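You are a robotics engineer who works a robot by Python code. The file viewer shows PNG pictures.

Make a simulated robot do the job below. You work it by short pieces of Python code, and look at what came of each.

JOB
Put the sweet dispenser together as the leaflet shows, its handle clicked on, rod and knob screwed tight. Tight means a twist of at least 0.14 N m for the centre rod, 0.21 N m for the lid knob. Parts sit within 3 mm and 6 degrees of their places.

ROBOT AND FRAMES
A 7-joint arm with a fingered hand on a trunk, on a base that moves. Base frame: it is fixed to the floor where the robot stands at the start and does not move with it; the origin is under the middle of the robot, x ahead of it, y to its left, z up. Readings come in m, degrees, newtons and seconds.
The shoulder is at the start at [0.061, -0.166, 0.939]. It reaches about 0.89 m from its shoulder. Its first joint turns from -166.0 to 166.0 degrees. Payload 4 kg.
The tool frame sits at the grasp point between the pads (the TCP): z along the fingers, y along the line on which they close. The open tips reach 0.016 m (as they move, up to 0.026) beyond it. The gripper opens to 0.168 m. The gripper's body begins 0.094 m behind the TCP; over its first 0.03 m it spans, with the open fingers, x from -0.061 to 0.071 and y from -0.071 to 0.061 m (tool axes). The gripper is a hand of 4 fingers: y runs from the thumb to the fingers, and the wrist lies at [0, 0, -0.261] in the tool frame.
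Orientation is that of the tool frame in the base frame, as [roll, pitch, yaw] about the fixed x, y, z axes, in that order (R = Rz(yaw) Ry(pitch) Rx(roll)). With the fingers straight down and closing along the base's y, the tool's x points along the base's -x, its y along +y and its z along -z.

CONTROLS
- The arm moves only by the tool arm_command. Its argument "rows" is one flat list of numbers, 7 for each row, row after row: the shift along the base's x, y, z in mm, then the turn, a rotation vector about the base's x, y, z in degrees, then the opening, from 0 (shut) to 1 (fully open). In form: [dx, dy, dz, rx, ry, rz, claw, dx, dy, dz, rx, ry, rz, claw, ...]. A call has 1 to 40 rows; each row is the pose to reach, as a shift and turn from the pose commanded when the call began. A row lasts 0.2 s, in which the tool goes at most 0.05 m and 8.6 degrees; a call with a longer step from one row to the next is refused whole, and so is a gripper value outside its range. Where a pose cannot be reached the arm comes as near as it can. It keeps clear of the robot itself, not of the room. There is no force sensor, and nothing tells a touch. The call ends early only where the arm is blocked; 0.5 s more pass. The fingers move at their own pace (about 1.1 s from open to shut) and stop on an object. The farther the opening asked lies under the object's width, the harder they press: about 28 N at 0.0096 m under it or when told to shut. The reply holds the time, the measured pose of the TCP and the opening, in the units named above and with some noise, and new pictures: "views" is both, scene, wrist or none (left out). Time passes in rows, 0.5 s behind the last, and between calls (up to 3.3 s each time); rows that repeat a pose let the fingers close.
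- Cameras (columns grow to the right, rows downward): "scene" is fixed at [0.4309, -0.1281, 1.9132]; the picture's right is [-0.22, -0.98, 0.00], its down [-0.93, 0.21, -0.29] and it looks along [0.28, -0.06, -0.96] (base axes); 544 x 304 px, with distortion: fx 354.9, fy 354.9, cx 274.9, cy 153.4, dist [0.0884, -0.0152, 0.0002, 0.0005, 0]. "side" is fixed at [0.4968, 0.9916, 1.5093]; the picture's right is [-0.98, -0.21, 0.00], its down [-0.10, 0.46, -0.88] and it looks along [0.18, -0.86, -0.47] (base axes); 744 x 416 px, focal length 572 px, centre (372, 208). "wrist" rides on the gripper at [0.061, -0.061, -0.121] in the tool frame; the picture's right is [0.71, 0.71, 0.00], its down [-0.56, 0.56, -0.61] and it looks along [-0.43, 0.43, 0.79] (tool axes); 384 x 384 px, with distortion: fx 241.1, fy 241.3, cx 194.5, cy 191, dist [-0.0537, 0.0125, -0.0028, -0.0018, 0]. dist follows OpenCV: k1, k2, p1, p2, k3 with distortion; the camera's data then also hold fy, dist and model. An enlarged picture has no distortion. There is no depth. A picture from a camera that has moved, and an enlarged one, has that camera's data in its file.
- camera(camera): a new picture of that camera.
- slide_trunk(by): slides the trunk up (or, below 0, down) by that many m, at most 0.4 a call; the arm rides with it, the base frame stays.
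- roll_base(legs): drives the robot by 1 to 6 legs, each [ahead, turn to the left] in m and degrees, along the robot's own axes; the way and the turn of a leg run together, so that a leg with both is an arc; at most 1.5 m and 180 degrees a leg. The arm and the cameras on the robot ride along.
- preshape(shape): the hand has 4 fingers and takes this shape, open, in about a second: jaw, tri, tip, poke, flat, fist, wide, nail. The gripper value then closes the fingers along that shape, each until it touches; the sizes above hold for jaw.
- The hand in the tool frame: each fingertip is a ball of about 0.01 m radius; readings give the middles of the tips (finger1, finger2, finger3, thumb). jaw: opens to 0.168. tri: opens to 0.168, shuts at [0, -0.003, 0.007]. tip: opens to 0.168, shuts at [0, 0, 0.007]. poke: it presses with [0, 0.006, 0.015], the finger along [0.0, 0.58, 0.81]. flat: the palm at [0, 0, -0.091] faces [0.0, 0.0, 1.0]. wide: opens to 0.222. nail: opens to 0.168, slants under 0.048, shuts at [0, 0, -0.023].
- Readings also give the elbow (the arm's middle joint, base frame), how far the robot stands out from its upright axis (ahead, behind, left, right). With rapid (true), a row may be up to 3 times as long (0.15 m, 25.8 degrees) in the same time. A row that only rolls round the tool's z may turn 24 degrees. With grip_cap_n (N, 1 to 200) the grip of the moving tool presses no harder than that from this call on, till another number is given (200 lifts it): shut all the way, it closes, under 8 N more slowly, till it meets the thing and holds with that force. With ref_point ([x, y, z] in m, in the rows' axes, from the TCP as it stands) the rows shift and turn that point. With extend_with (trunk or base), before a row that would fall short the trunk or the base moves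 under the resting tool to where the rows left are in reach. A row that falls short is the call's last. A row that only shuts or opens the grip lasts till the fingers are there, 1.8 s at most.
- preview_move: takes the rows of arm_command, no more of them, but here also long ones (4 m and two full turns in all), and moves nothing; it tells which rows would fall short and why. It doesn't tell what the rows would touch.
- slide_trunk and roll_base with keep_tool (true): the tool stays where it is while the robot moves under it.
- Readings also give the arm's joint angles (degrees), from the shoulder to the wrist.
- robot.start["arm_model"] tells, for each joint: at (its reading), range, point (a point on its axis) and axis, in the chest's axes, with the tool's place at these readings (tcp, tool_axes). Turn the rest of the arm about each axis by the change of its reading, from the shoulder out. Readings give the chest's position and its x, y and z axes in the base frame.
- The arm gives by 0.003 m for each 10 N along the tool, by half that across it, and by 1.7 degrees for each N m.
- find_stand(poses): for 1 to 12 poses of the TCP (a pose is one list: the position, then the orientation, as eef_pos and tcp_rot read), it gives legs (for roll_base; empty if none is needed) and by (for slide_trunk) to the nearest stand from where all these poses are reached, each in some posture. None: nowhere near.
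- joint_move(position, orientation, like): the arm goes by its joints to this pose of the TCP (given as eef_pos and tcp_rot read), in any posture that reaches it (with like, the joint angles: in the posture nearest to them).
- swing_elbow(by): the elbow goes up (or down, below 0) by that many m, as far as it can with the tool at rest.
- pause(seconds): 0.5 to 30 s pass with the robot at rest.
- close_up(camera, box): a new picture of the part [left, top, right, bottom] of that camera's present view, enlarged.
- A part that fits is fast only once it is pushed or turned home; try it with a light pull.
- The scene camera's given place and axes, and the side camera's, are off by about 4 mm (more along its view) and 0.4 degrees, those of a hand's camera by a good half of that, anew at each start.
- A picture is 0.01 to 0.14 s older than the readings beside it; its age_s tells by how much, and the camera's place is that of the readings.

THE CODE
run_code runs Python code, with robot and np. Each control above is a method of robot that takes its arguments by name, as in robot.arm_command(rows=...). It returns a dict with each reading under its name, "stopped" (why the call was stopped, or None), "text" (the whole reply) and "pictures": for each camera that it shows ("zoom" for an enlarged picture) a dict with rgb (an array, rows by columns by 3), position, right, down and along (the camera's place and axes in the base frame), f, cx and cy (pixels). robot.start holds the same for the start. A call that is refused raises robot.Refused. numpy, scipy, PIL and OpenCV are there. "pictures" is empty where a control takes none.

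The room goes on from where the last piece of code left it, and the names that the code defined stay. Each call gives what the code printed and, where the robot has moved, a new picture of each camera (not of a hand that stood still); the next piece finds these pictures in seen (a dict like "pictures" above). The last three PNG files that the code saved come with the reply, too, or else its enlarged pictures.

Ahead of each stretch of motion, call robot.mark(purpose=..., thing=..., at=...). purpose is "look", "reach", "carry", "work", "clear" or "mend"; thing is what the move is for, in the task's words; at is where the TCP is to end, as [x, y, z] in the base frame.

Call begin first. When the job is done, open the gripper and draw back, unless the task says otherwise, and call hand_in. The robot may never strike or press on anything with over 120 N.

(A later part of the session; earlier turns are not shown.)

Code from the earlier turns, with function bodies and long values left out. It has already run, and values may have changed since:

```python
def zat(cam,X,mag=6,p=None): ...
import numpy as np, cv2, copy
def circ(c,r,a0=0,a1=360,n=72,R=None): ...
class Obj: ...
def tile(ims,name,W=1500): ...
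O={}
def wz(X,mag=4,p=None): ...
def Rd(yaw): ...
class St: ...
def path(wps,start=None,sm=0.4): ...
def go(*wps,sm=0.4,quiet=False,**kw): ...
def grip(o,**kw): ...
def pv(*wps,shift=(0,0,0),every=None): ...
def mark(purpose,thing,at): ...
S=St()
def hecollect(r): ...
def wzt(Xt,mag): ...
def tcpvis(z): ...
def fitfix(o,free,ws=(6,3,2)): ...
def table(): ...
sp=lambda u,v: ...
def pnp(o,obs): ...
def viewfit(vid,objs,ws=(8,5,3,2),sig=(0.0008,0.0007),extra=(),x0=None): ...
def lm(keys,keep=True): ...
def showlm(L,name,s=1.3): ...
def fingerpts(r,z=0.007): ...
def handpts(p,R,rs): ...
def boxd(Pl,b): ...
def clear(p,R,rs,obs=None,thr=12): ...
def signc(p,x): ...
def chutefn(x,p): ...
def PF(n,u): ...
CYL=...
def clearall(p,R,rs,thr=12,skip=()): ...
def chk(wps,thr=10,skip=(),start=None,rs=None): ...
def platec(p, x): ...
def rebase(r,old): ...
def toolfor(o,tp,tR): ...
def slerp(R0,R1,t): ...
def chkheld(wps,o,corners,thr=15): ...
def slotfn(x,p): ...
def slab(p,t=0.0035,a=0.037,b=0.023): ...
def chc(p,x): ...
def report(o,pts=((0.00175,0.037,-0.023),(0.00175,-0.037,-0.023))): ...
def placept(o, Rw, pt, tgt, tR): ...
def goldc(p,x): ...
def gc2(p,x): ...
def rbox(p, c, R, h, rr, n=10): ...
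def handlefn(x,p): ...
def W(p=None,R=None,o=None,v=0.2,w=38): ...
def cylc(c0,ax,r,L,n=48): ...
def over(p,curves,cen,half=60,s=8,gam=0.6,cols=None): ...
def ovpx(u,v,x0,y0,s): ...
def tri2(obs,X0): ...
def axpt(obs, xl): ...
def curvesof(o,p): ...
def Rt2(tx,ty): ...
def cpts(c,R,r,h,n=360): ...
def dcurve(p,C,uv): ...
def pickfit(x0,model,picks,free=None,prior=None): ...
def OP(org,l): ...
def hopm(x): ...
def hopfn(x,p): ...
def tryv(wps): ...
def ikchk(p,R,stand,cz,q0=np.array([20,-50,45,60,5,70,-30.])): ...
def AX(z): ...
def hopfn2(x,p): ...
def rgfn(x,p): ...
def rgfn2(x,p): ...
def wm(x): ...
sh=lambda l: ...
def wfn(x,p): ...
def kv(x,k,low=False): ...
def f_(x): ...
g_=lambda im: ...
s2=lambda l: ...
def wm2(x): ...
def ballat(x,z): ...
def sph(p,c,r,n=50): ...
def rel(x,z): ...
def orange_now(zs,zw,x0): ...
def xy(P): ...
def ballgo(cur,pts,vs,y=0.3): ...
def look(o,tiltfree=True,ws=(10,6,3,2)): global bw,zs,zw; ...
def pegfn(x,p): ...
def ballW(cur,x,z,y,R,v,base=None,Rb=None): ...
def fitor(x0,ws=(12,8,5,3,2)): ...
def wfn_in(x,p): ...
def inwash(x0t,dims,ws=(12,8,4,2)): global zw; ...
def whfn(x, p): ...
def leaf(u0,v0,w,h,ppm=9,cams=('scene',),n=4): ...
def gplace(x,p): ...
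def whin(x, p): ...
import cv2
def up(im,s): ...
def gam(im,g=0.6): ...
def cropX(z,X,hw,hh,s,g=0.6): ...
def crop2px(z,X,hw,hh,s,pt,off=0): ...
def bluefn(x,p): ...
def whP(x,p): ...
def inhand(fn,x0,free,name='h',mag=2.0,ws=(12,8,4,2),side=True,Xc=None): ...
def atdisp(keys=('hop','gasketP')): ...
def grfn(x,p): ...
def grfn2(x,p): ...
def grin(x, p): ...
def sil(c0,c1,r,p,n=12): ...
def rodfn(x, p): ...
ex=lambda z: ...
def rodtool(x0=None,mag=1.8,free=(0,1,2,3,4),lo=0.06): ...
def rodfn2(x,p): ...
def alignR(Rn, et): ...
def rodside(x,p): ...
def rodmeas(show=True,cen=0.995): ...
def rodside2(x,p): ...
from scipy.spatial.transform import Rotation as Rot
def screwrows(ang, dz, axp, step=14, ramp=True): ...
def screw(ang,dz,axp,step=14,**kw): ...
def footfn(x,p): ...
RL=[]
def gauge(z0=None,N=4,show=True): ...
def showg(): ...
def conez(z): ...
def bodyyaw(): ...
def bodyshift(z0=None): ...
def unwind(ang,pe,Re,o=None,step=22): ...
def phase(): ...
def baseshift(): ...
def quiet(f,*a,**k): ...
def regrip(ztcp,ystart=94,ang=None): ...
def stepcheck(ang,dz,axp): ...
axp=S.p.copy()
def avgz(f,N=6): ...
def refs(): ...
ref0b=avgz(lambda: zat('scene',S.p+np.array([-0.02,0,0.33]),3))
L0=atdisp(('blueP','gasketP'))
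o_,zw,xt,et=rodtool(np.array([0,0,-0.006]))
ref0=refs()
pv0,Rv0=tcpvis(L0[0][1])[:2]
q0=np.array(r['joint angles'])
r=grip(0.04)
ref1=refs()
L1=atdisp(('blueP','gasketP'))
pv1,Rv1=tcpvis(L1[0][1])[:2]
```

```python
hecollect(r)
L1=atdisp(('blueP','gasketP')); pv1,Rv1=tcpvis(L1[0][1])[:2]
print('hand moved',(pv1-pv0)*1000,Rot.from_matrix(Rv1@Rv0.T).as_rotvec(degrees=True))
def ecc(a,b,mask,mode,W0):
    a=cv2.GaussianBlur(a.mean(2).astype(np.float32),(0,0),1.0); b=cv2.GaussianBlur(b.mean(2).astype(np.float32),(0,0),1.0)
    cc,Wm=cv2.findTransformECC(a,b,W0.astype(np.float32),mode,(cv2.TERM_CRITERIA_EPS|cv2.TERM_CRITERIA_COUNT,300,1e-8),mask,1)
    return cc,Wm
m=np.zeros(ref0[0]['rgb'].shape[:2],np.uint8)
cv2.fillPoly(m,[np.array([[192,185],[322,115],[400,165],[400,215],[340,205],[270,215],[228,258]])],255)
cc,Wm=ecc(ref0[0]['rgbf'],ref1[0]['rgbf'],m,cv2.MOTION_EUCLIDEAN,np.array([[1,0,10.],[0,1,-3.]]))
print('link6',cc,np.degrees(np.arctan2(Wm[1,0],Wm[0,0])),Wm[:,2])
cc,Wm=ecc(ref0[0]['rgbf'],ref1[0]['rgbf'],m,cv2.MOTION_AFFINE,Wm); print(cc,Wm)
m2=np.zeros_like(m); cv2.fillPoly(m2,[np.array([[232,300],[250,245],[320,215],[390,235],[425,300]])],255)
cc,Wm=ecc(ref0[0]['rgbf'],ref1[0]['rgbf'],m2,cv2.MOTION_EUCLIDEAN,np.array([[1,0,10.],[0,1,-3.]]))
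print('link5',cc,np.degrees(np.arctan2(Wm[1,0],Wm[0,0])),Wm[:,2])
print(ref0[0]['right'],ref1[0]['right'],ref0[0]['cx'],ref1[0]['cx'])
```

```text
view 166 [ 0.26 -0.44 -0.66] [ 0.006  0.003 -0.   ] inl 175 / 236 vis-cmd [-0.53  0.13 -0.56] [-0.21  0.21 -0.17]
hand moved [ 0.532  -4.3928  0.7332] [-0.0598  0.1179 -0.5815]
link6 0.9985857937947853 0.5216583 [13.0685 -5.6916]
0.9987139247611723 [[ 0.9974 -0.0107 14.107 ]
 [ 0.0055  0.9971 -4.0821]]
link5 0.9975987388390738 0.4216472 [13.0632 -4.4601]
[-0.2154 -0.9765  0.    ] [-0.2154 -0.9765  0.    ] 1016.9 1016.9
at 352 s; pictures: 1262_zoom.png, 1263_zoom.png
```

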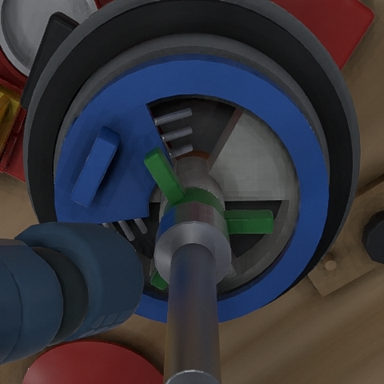

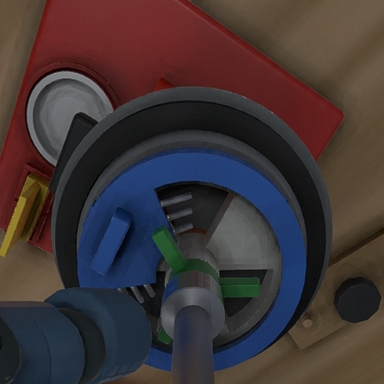

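```python
mark('work','centre rod',list(S.p+[0,0,0.009]))
r=grip(0.0,grip_cap_n=200); hecollect(r)
La=atdisp(('blueP','gasketP')); pva=tcpvis(La[0][1])[0]; pa_cmd=S.p.copy()
r=go(W(S.p+[0,0,0.009],v=0.009)); hecollect(r)
Lb=atdisp(('blueP','gasketP')); pvb=tcpvis(Lb[0][1])[0]
print('hand rose',(pvb-pva)*1000,'give',(S.p-pa_cmd-(pvb-pva))*1000)
quiet(gauge); print(phase(),RL[-1][0],baseshift())
```

```text
t 353.9 stop None tcp [0.756  0.0882 1.0552] err mm [-2.9 -1.1 -0.4] deg [-0.27  0.16 -0.3 ] open 0.0106
  q [68.5, -102.6, 15.1, 88.7, 0.7, 76.5, 31.2] chest [0.3097, 0.1315, 1.1035] tips [[114.7, -0.2, -5.3], [0.5, 14.0, 5.7], [-114.3, -0.3, -4.8], [-0.3, -12.4, 7.2]]
view 167 [ 1.24  0.4  -0.26] [-0.005  0.013  0.003] inl 183 / 236 vis-cmd [-1.05  0.25 -1.29] [-0.18  0.29 -0.23]
t 355.6 stop None tcp [0.7566 0.0884 1.055 ] err mm [-2.3 -0.9 -9.6] deg [-0.28  0.67 -0.2 ] open 0.0104
  q [68.1, -102.2, 15.0, 88.5, 0.7, 77.2, 31.3] chest [0.312, 0.1314, 1.1044] tips [[98.0, -0.5, 4.7], [0.5, 14.0, 5.7], [-97.0, 0.2, 5.3], [-0.3, -12.4, 7.2]]
view 168 [ 0.83 -0.51 -0.04] [0.005 0.009 0.002] inl 184 / 236 vis-cmd [-0.98  0.38 -8.74] [-0.38  0.63 -0.09]
hand rose [0.0778 0.1304 1.5457] give [-0.0778 -0.1304  7.4543]
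30.5 0.9749462434743686 (-0.053339943651394606, -0.016959656368854326, 0.8364529471927219)
at 356 s; pictures: scene, wrist, side, 1274_zoom.png, 1275_zoom.png, 1276_zoom.png
```

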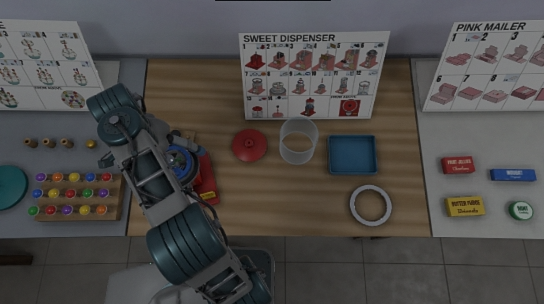

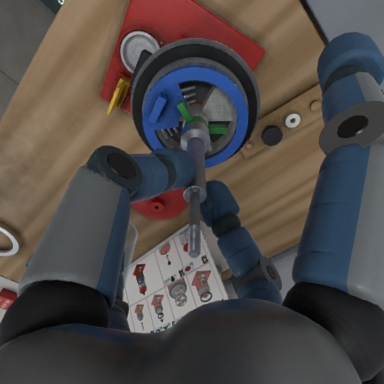

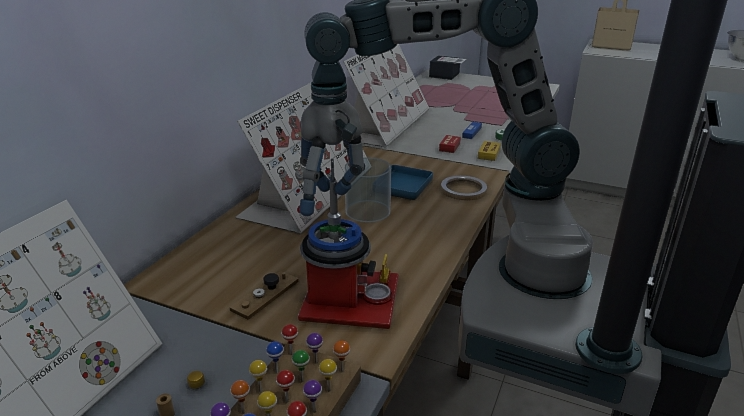

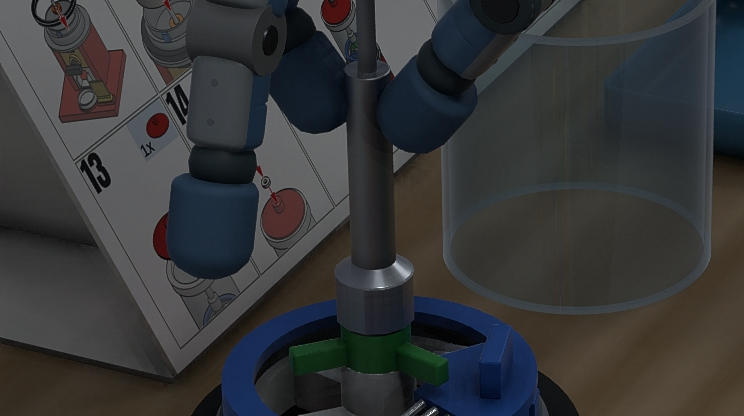

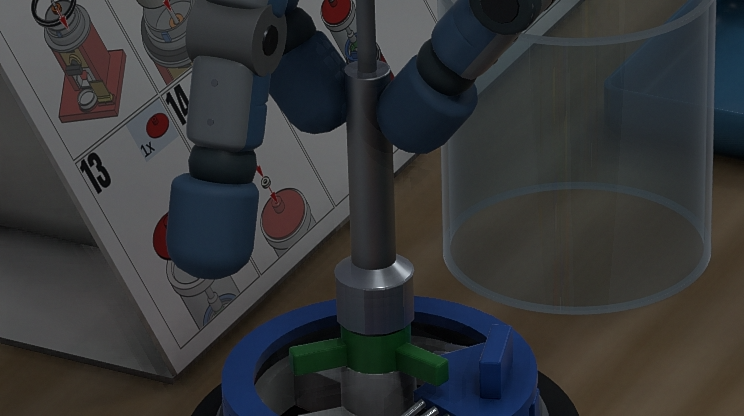

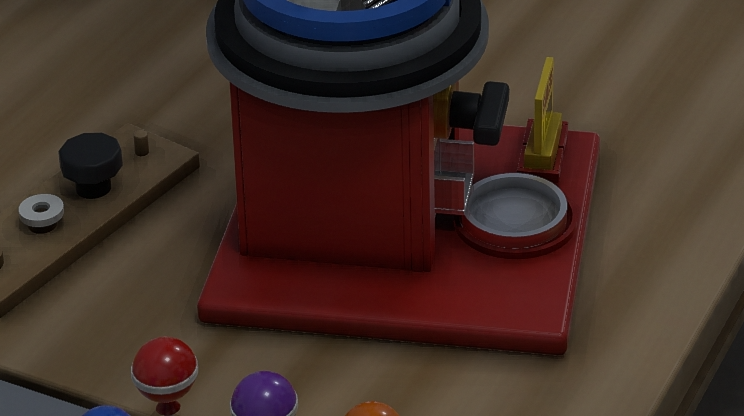

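```python
Xgl=np.array([0.7755,-0.282,0.862])
zgl1=zat('scene',Xgl,4); zgl2=zat('side',Xgl,6)
print(O['glasstop'].x)
tile([gam(up(zgl1['rgb'][:,100:450],3),0.8),gam(up(zgl2['rgb'][:,200:550],2.3),0.8)],'t.png',1900)
```

```text
[ 0.7702 -0.2724  0.9274  0.0579  0.0579]
at 356 s; pictures: t.png
```

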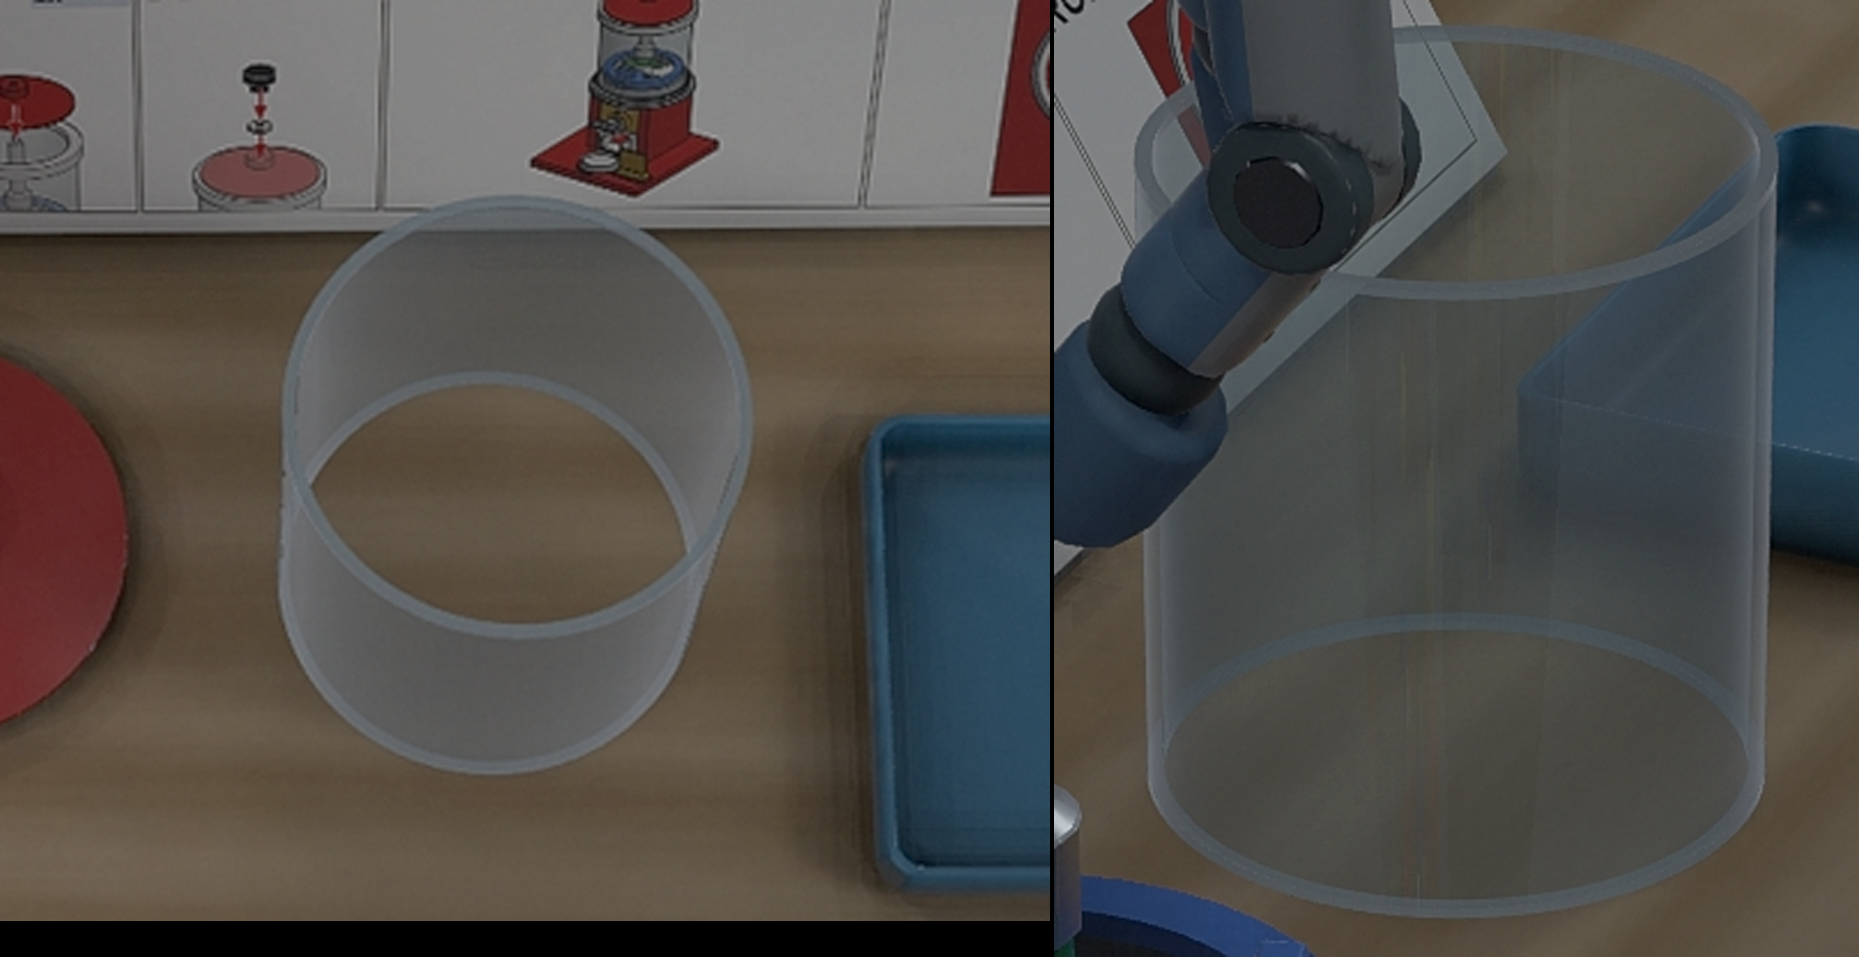

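```python
def glfn(x,p):
    # x: top centre, tilts, ro, ri, h
    c=np.array(x[:3]); R=Rt2(x[3],x[4]); ez=R[:,2]; b=c-ez*x[7]
    dv=R.T@(np.array(p['position'])-c); az=np.degrees(np.arctan2(dv[1],dv[0]))
    return [circ(c,x[5],az+95,az+265,36,R=R),circ(c,x[6],az-80,az+80,30,R=R),circ(b,x[5],az-70,az+70,30,R=R),circ(b,x[6],az+135,az+225,18,R=R)]
X0=tri2([(zgl1,np.array([100+517/3,417/3])),(zgl2,np.array([200+(1455-1054)/2.3,160/2.3]))],Xgl); print(X0)
ogl=Obj('glass',np.r_[X0[0],0,0,0.058,0.055,X0[0][2]-0.7992],glfn,[zgl1,zgl2]); fitfix(ogl,[0,1,2,5,6,7],ws=(4,3,2,1.5))
tile([over(zgl1,curvesof(ogl,zgl1),ogl.x[:3]-[0,0,0.06],120,4),over(zgl2,curvesof(ogl,zgl2),ogl.x[:3]-[0,0,0.06],220,2)],'t.png',1900)
```

```text
(array([ 0.7746, -0.2825,  0.9235]), array([-0.2522, -0.9396,  0.5104,  0.1895]))
glass [ 0.7749 -0.2824  0.9253  0.      0.      0.0582  0.0551  0.1261] ['scene 0.08px 111/114', 'side 0.09px 100/114']
crop origin 147 43 scale 4
crop origin 154 -24 scale 2
at 356 s; pictures: t.png
```

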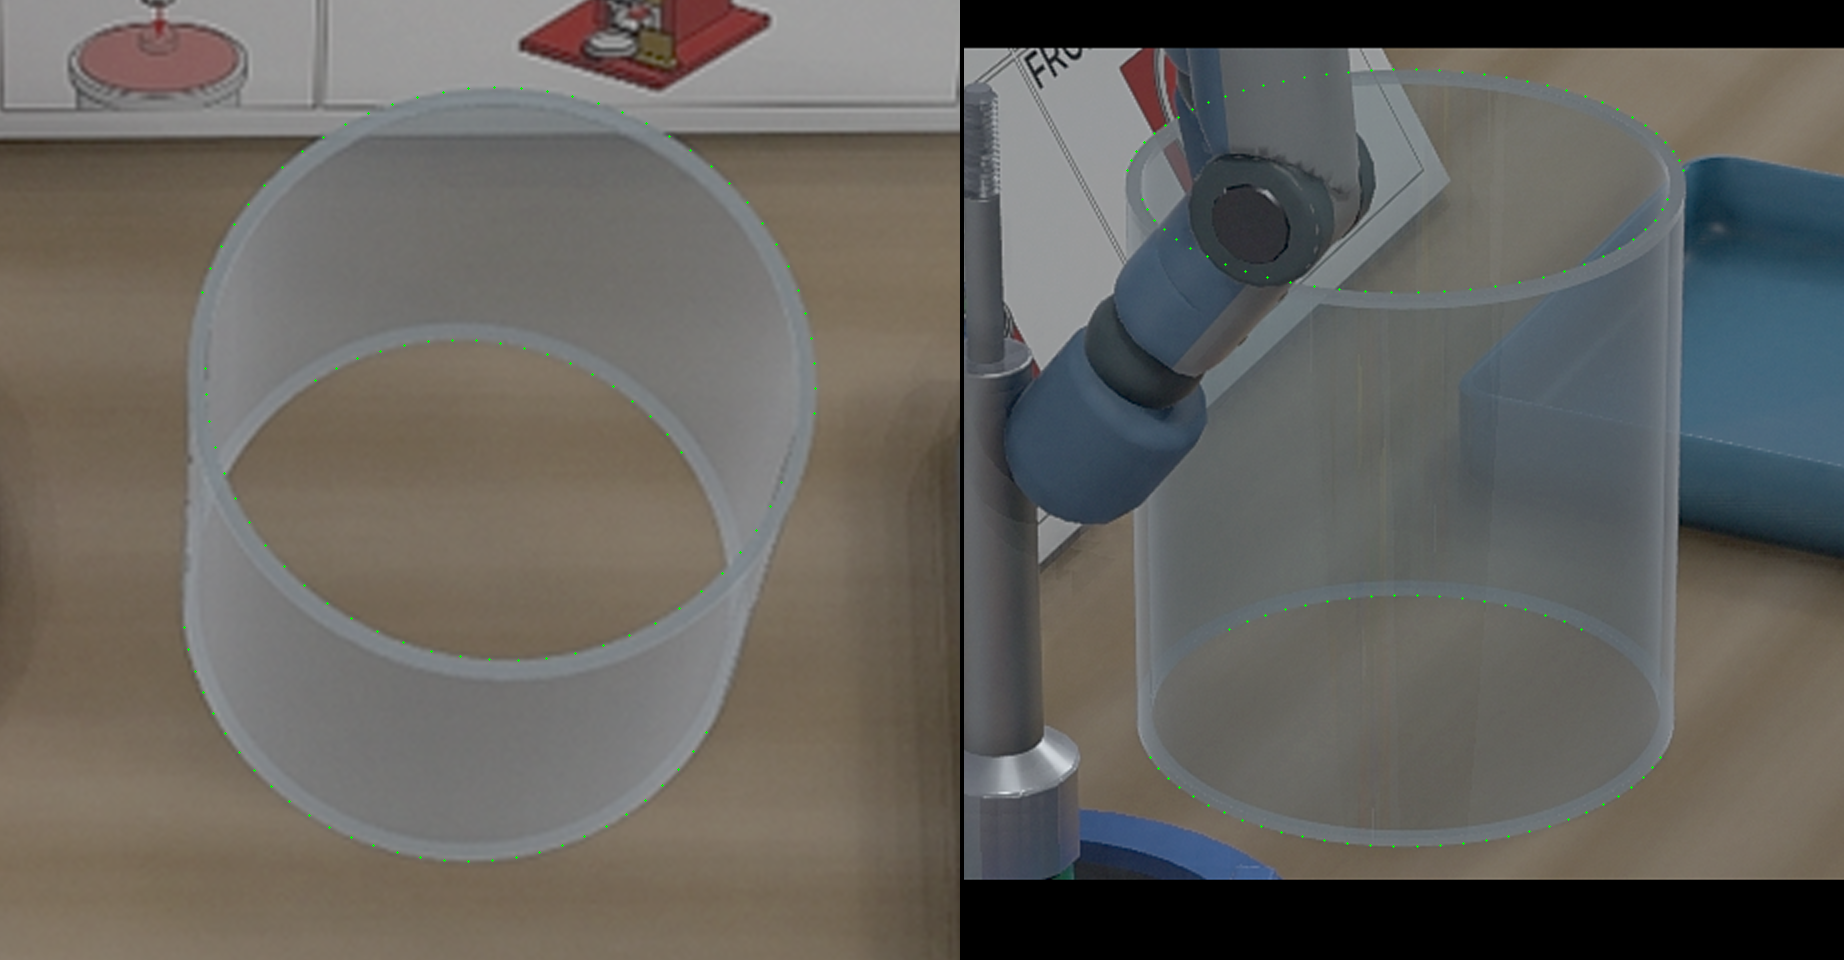

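```python
O['glass']=ogl
CYL['rodP']=(0.7584,0.0891,0.004,1.105); CYL['rodB']=(0.7584,0.0891,0.007,1.061)
mark('clear','centre rod',[0.7589,0.0893,1.14])
r=robot.preshape(shape='jaw'); S.o=0.168; print(r['stopped'],r['eef_pos'],r['opening'])
g0=ogl.x[:3].copy()
CYL['glass']=(g0[0],g0[1],0.0582,0.9253)
p0=S.p.copy()
wps=[W([p0[0],p0[1],1.145],v=0.16),W([0.765,-0.05,1.13],Rd(-98),o=0.16,v=0.24),W([g0[0],g0[1],1.0],Rd(-90),o=0.148,v=0.24),W([g0[0],g0[1],0.945],o=0.144,v=0.12)]
print(pv(*wps)); chk(wps,thr=20)
```

```text
None [0.7559, 0.0891, 1.0648] 0.1676
every row is in reach
clearance {'f1-rodP': (19.3, 6), 'f1-glass': (16.6, 16), 'f2-glass': (16.6, 16), 'f3-glass': (16.6, 16), 'th-glass': (16.6, 16)} rows 16
at 357 s; pictures: scene, wrist, side
```

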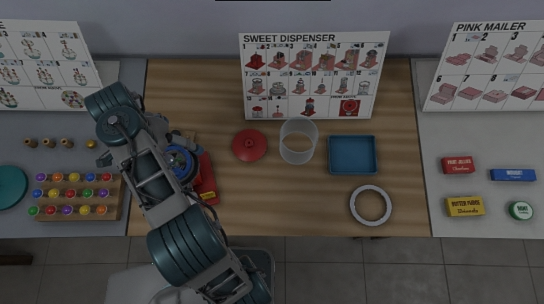

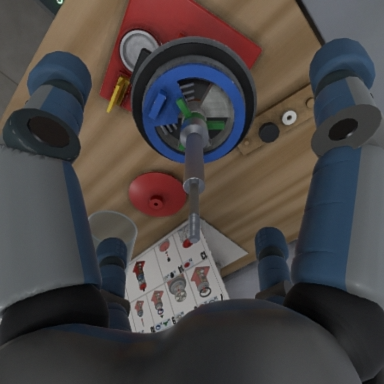

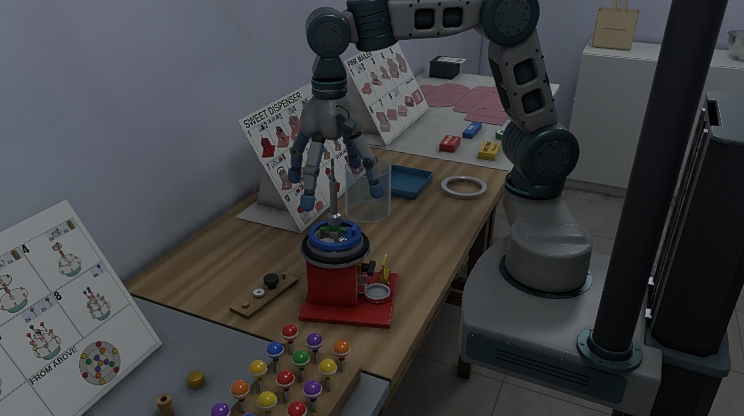

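```python
mark('reach','glass cylinder',[g0[0],g0[1],0.916])
wps=[W([p0[0],p0[1],1.145],v=0.16),W([0.765,-0.05,1.13],Rd(-98),o=0.156,v=0.24),W([g0[0]+0.0007,g0[1]+0.0005,1.01],Rd(-90),o=0.142,v=0.24),W([g0[0]+0.0007,g0[1]+0.0005,0.95],v=0.14),W([g0[0]+0.0007,g0[1]+0.0005,0.9165],v=0.07)]
r=go(*wps); hecollect(r)
zw=wz(g0-[0,0,0.03],1.2)
viewfit(S.n,[],extra=[(ogl,zw)])
tile([over(zw,curvesof(ogl,zw),g0-[0,0,0.03],190,3)],'t.png',1900)
```

```text
t 360.4 stop None tcp [ 0.7737 -0.2817  0.9139] err mm [-1.9  0.2 -2.6] deg [-0.1  0.1 -0.3] open 0.1434
  q [70.4, -52.7, 37.3, 83.3, 0.3, 59.3, -31.1] chest [0.311, 0.1316, 1.1038] tips [[80.7, -0.5, 6.6], [-0.7, 80.1, 7.2], [-80.2, -0.5, 6.8], [-0.3, -81.7, 6.9]]
view 169 [ 0.74 -0.46  0.04] [0.004 0.006 0.001] inl 91 / 114 vis-cmd [-0.55 -0.5  -0.95] [-0.12 -0.03 -0.2 ]
crop origin 0 3 scale 3
at 360 s; pictures: scene, wrist, side, t.png
```

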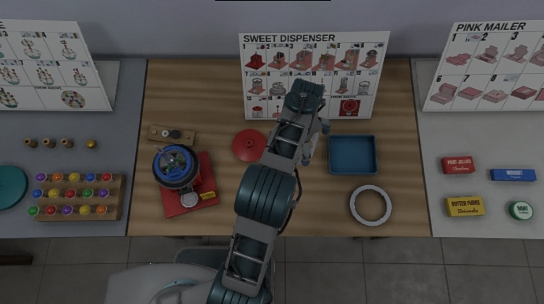

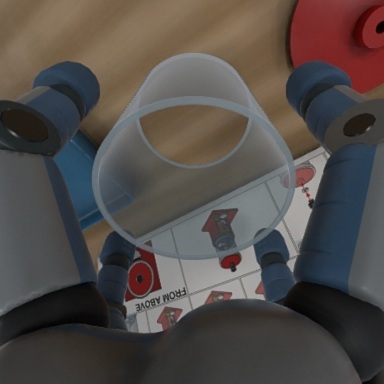

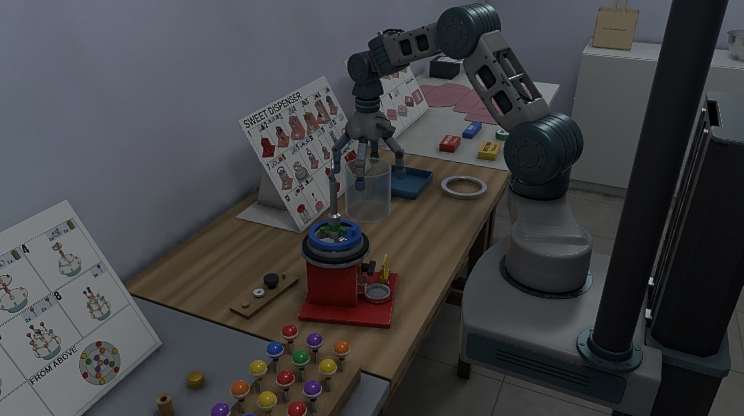

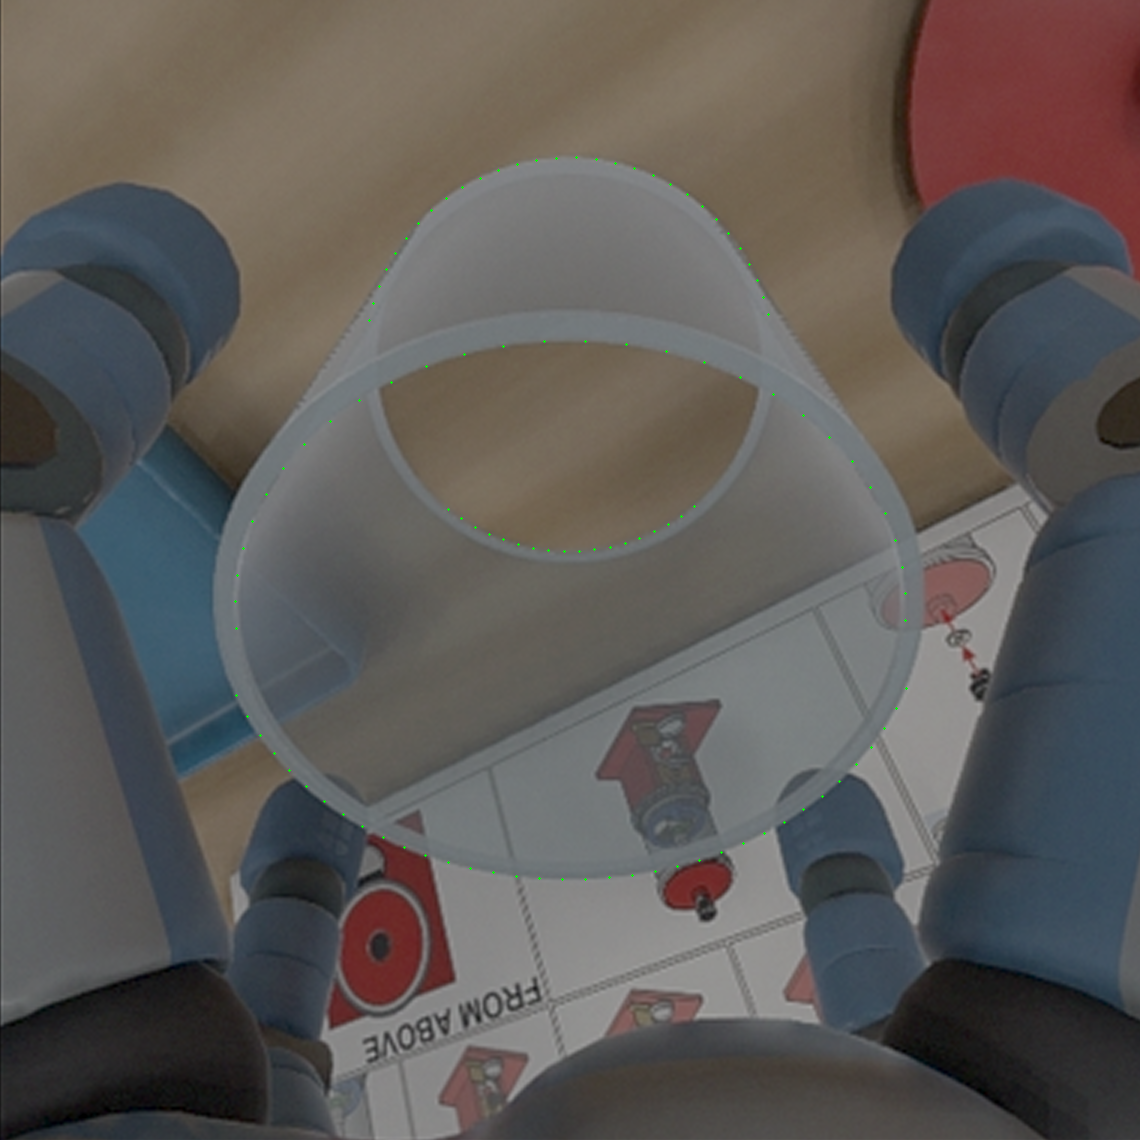

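```python
r=grip(0.104,grip_cap_n=15); hecollect(r)
mark('carry','glass cylinder',[0.7584,0.0891,1.046])
r=go(W(S.p+[0,0,0.006],v=0.02),W(S.p+[0,0,0.04],v=0.08)); hecollect(r)
zw=wzt(np.array([0,0,0.02]),1.2); pv_,Rv_=tcpvis(zw)[:2]
x=ogl.x.copy(); x[2]+=0.039
ogh=Obj('glassh',x,glfn,[zw]); fitfix(ogh,[0,1,2,3,4],ws=(8,5,3,2))
xtgl=Rv_.T@(ogh.x[:3]-pv_); etgl=Rv_.T@Rt2(ogh.x[3],ogh.x[4])[:,2]; print(xtgl*1000,etgl)
tile([over(zw,curvesof(ogh,zw),pv_+Rv_@np.array([0,0,0.02]),190,3)],'t.png',1900)
```

```text
t 361.6 stop None tcp [ 0.7735 -0.2818  0.9141] err mm [-2.1  0.1 -2.4] deg [-0.2  0.1 -0.3] open 0.1095
  q [70.4, -52.7, 37.2, 83.4, 0.3, 59.3, -31.1] chest [0.3107, 0.1321, 1.1032] tips [[64.9, -0.2, 7.1], [-0.1, 63.9, 7.0], [-63.9, -0.4, 7.1], [0.2, -63.7, 7.6]]
t 363.3 stop None tcp [ 0.7732 -0.2817  0.9563] err mm [-2.4  0.2 -0.2] deg [-0.1  0.1 -0.3] open 0.1093
  q [69.1, -51.1, 33.2, 81.5, 0.3, 65.2, -31.4] chest [0.3107, 0.132, 1.1032] tips [[64.9, -0.2, 7.1], [-0.1, 63.9, 7.0], [-62.7, -0.8, 7.6], [0.2, -63.7, 7.6]]
glassh [ 0.776  -0.282   0.9667  0.0001  0.0003  0.0582  0.0551  0.1261] ['wrist 0.12px 93/114']
[-0.006   1.2894 -9.6169] [-0.0031  0.0012 -1.    ]
crop origin 1 2 scale 3
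at 363 s; pictures: scene, wrist, side, t.png
```

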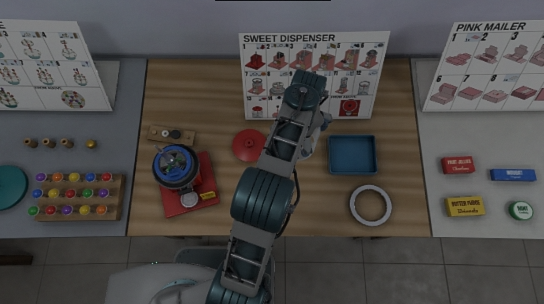

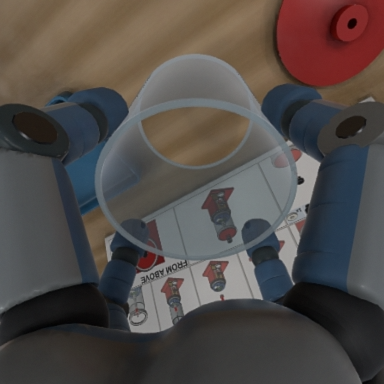

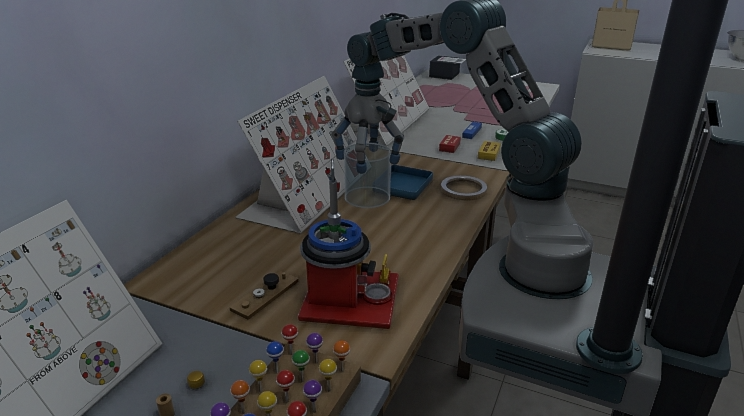

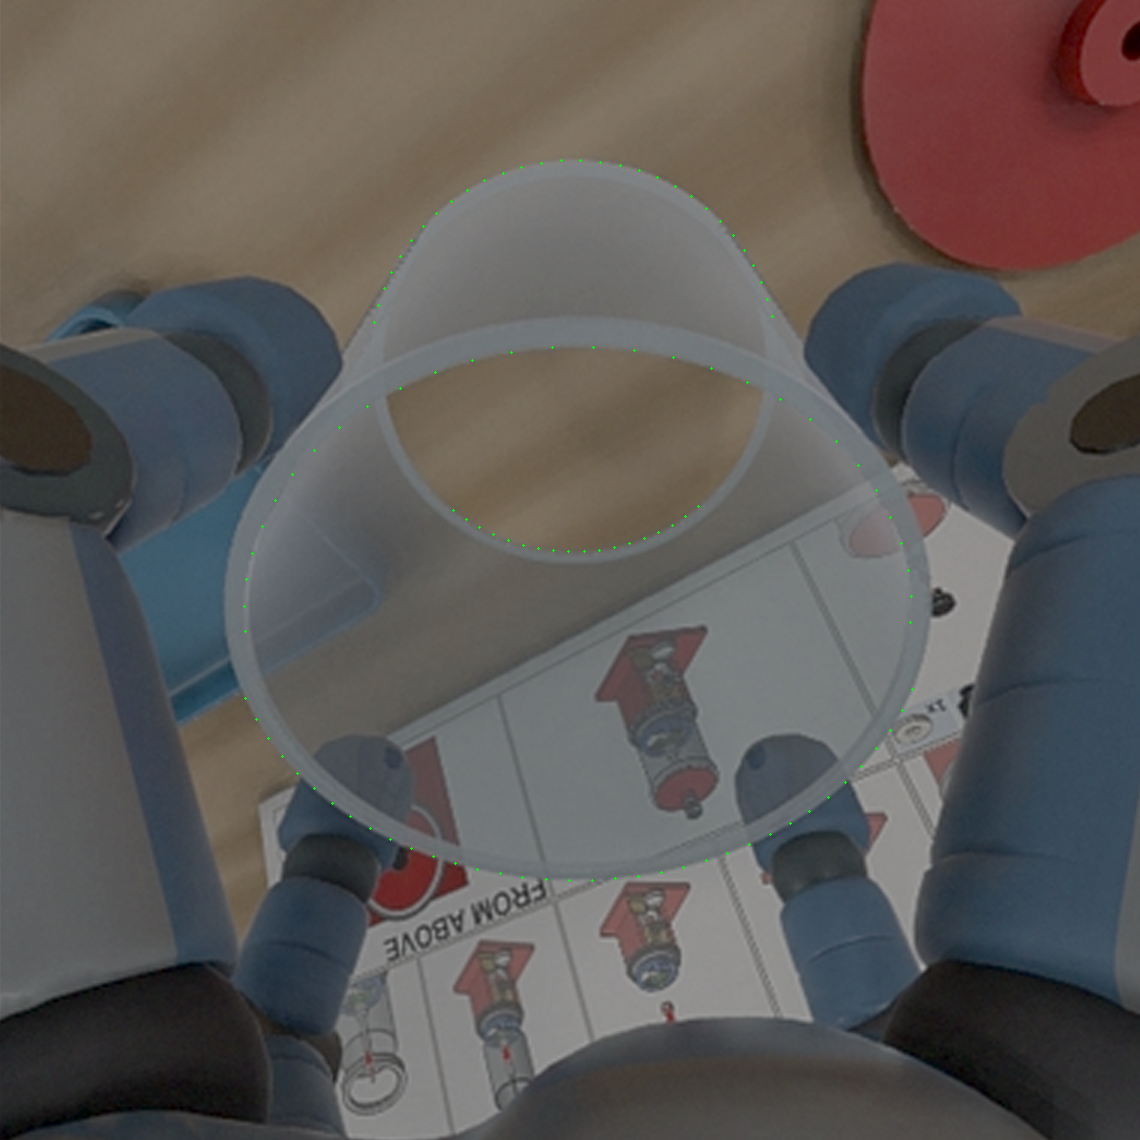

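```python
Rgl=alignR(Rd(-90),etgl)
xb=xtgl-0.1261*etgl
cen=np.array([0.7581,0.0891])
pgl=np.array([*cen,0.972])-Rgl@xb+np.array([0.0004,0,0.0008])
print(pgl)
wps=[W([0.773,-0.25,1.10],v=0.22),W([0.765,-0.08,1.245],Rgl,v=0.22),W([pgl[0],pgl[1],1.248],v=0.18),W([pgl[0],pgl[1],1.15],v=0.13),W(pgl,v=0.1)]
print(pv(*wps))
for q in path(*wps): print(np.round(q[0],3),end=' ')
```

```text
[0.7572 0.0891 1.0893]
every row is in reach
Traceback (most recent call last):
  File "code261", line 8, in <module>
    for q in path(*wps): print(np.round(q[0],3),end=' ')
             ~~~~^^^^^^
TypeError: path() takes from 1 to 3 positional arguments but 5 were given
at 363 s; pictures: scene, wrist, side
```

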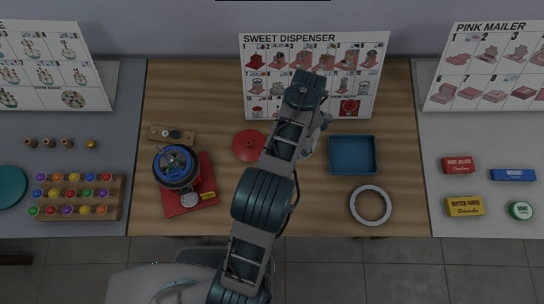

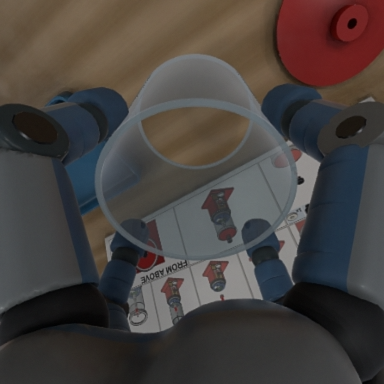

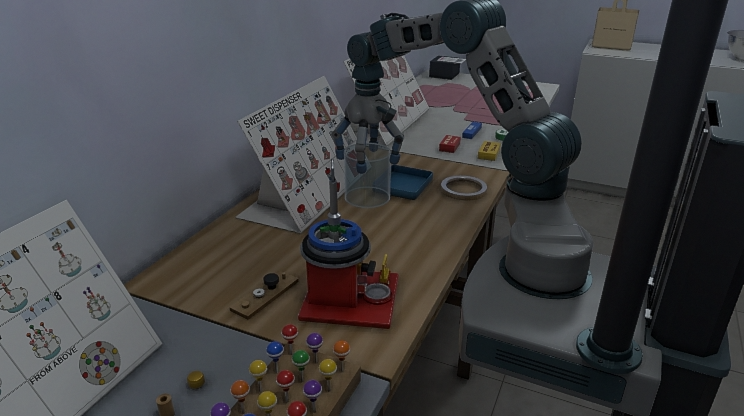

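```python
ps=path(wps)
ok=True
for q in ps:
    p=q[0]; d=np.linalg.norm(p[:2]-cen); zb=p[2]-0.1165
    if 0.03<d<0.09 and zb<1.118: ok=False
    print(np.round([d,zb],3),end=' ')
print(ok)
if ok:
    r=go(*wps); hecollect(r)
    L=atdisp(('blueP','gasketP'))
    zw=wzt(np.array([0,0,0.02]),1.2); pv_,Rv_=tcpvis(zw)[:2]; zs_=zat('side',[0.7584,0.0891,1.02],4)
    x=ogl.x.copy(); x[:3]=pv_+Rv_@xtgl
    ogh=Obj('glassh',x,glfn,[zw,zs_]); fitfix(ogh,[0,1,2,3,4],ws=(5,3,2))
    ez=Rt2(ogh.x[3],ogh.x[4])[:,2]; gb=ogh.x[:3]-0.1261*ez; print('bottom',gb,(gb[:2]-cen)*1000,np.degrees(ogh.x[3:5]))
    tile([over(zw,curvesof(ogh,zw),pv_+Rv_@np.array([0,0,0.02]),190,2),over(zs_,curvesof(ogh,zs_),[0.7584,0.0891,1.02],205,2)],'t.png',1900)
```

```text
[0.369 0.849] [0.363 0.879] [0.354 0.92 ] [0.343 0.96 ] [0.323 0.995] [0.293 1.023] [0.261 1.05 ] [0.229 1.078] [0.197 1.105] [0.164 1.123] [0.13  1.129] [0.096 1.13 ] [0.062 1.13 ] [0.028 1.131] [0.006 1.122] [0.001 1.102] [0.001 1.077] [0.001 1.052] [0.001 1.03 ] [0.001 1.01 ] [0.001 0.991] [0.001 0.977] [0.001 0.973] True
t 368.4 stop None tcp [0.7556 0.0893 1.089 ] err mm [-1.6  0.2 -0.3] deg [-0.02  0.17 -0.3 ] open 0.1081
  q [83.8, -108.3, 30.3, 59.6, -47.5, 90.2, 59.0] chest [0.3097, 0.1315, 1.1045] tips [[64.4, -0.5, 6.7], [-0.1, 63.9, 7.0], [-62.7, -0.8, 7.6], [0.2, -63.7, 7.6]]
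view 172 [0.47 0.02 0.24] [-0.001  0.006  0.002] inl 142 / 236 vis-cmd [-0.77  0.32 -0.04] [ 0.04  0.01 -0.21]
glassh [0.7583 0.0894 1.0993 0.0025 0.0011 0.0582 0.0551 0.1261] ['wrist 0.13px 96/114', 'side 0.15px 86/114']
bottom [0.7581 0.0897 0.9732] [0.0202 0.6043] [0.1414 0.0636]
crop origin 1 2 scale 2
crop origin 166 0 scale 2
at 368 s; pictures: scene, wrist, side, t.png
```

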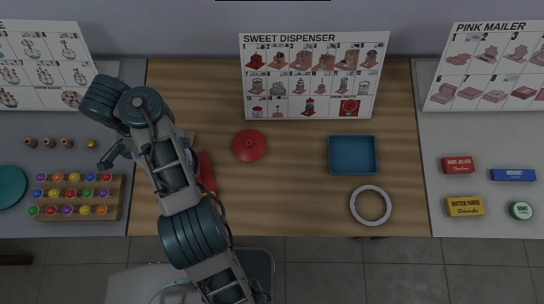

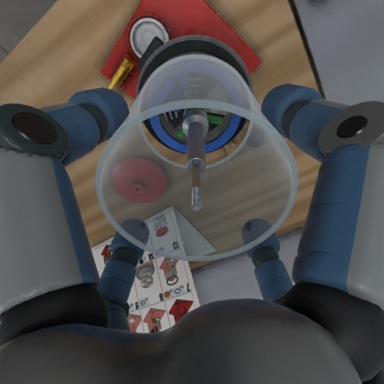

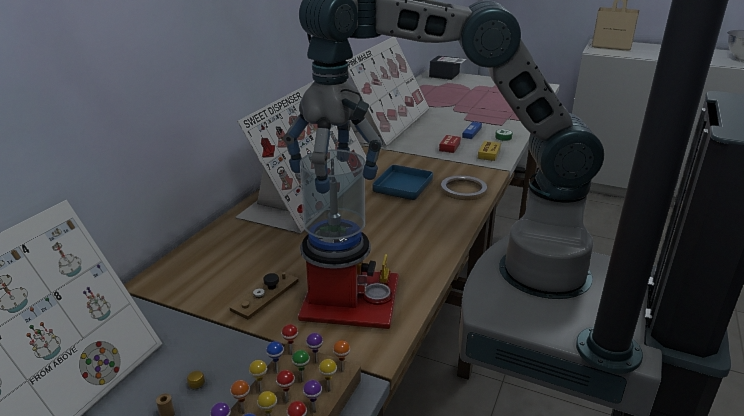

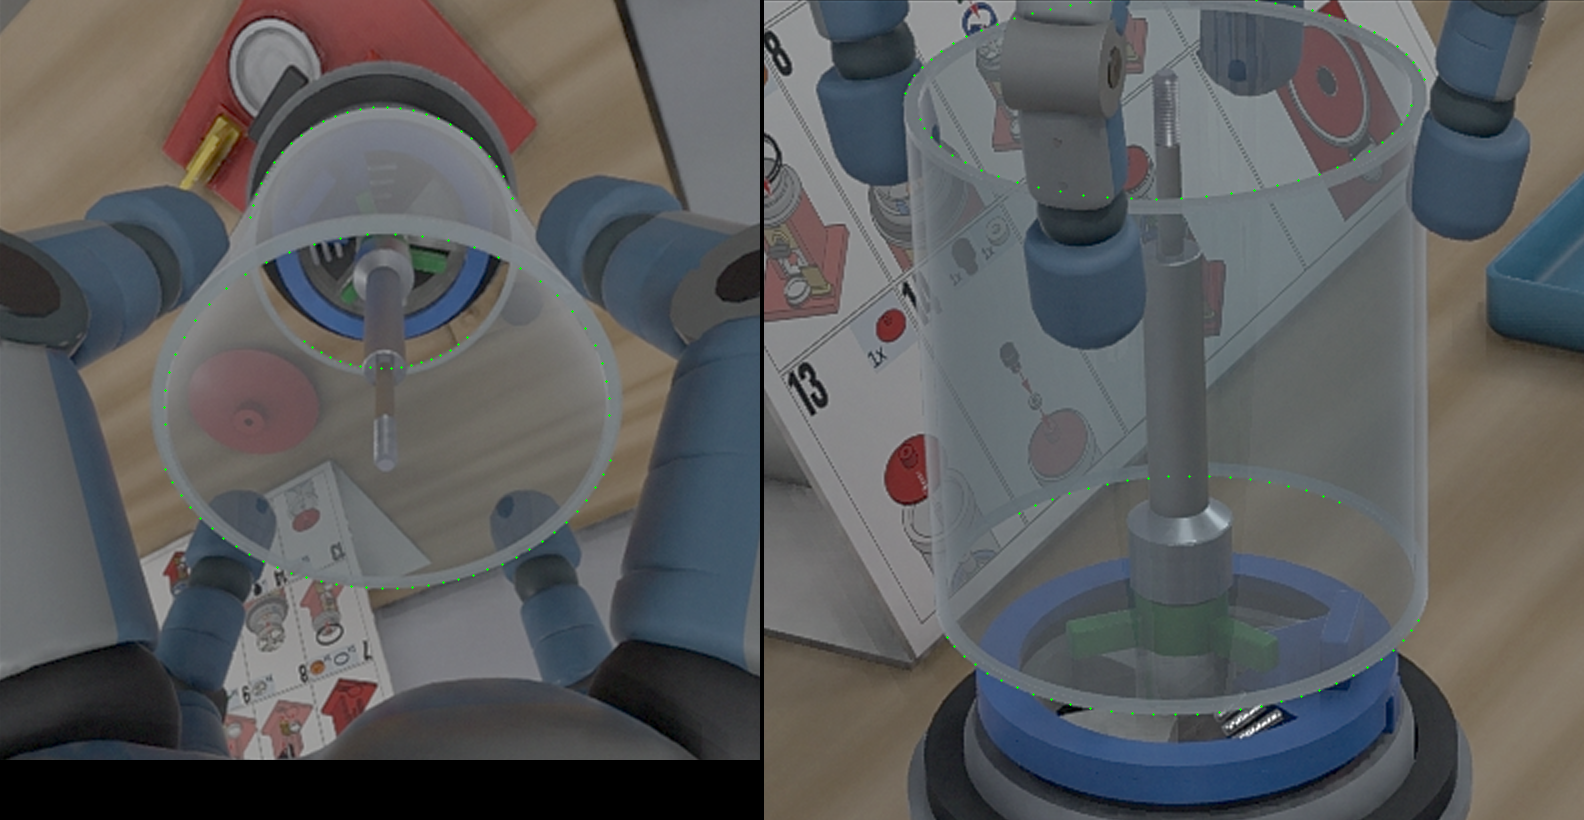

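```python
p0=S.p.copy()+np.array([0.0002,-0.0005,0])
r=go(W(p0+[0,0,-0.012],v=0.04),W(p0+[0,0,-0.037],v=0.05),W(p0+[0,0,-0.0432],v=0.016)); hecollect(r)
def glmeas():
    L=atdisp(('blueP','gasketP'))
    zw=wzt(np.array([0,0,0.02]),1.2); pv_,Rv_=tcpvis(zw)[:2]; zs_=zat('side',[0.7584,0.0891,0.995],4)
    x=ogl.x.copy(); x[:3]=pv_+Rv_@xtgl
    ogh=Obj('glassh',x,glfn,[zw,zs_]); fitfix(ogh,[0,1,2,3,4],ws=(5,3,2))
    ez=Rt2(ogh.x[3],ogh.x[4])[:,2]; gb=ogh.x[:3]-0.1261*ez; print('bottom',gb,(gb[:2]-[0.7584,0.0891])*1000,np.degrees(ogh.x[3:5]))
    tile([over(zw,curvesof(ogh,zw),pv_+Rv_@np.array([0,0,0.02]),190,2),over(zs_,curvesof(ogh,zs_),[0.7584,0.0891,0.995],205,2)],'t.png',1900)
    return ogh
ogh=glmeas()
```

```text
t 370.7 stop None tcp [0.7541 0.0883 1.0459] err mm [-3.3 -0.3 -0.2] deg [-0.02  0.17 -0.3 ] open 0.1078
  q [99.0, -120.4, 43.5, 46.4, -54.5, 90.2, 62.8] chest [0.3097, 0.1315, 1.1045] tips [[65.5, 0.4, 7.1], [-0.1, 63.9, 7.0], [-62.7, -0.8, 7.6], [0.0, -63.9, 6.3]]
view 173 [ 1.37 -1.31 -0.25] [0.016 0.015 0.004] inl 134 / 236 vis-cmd [-1.41  0.34  0.53] [-0.06 -0.01 -0.27]
glassh [0.7577 0.0888 1.0566 0.0021 0.0008 0.0582 0.0551 0.1261] ['wrist 0.17px 85/114', 'side 0.14px 83/114']
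bottom [0.7575 0.0891 0.9305] [-0.8525 -0.0184] [0.1194 0.0482]
crop origin 1 2 scale 2
crop origin 166 -1 scale 2
at 371 s; pictures: scene, wrist, side, t.png
```

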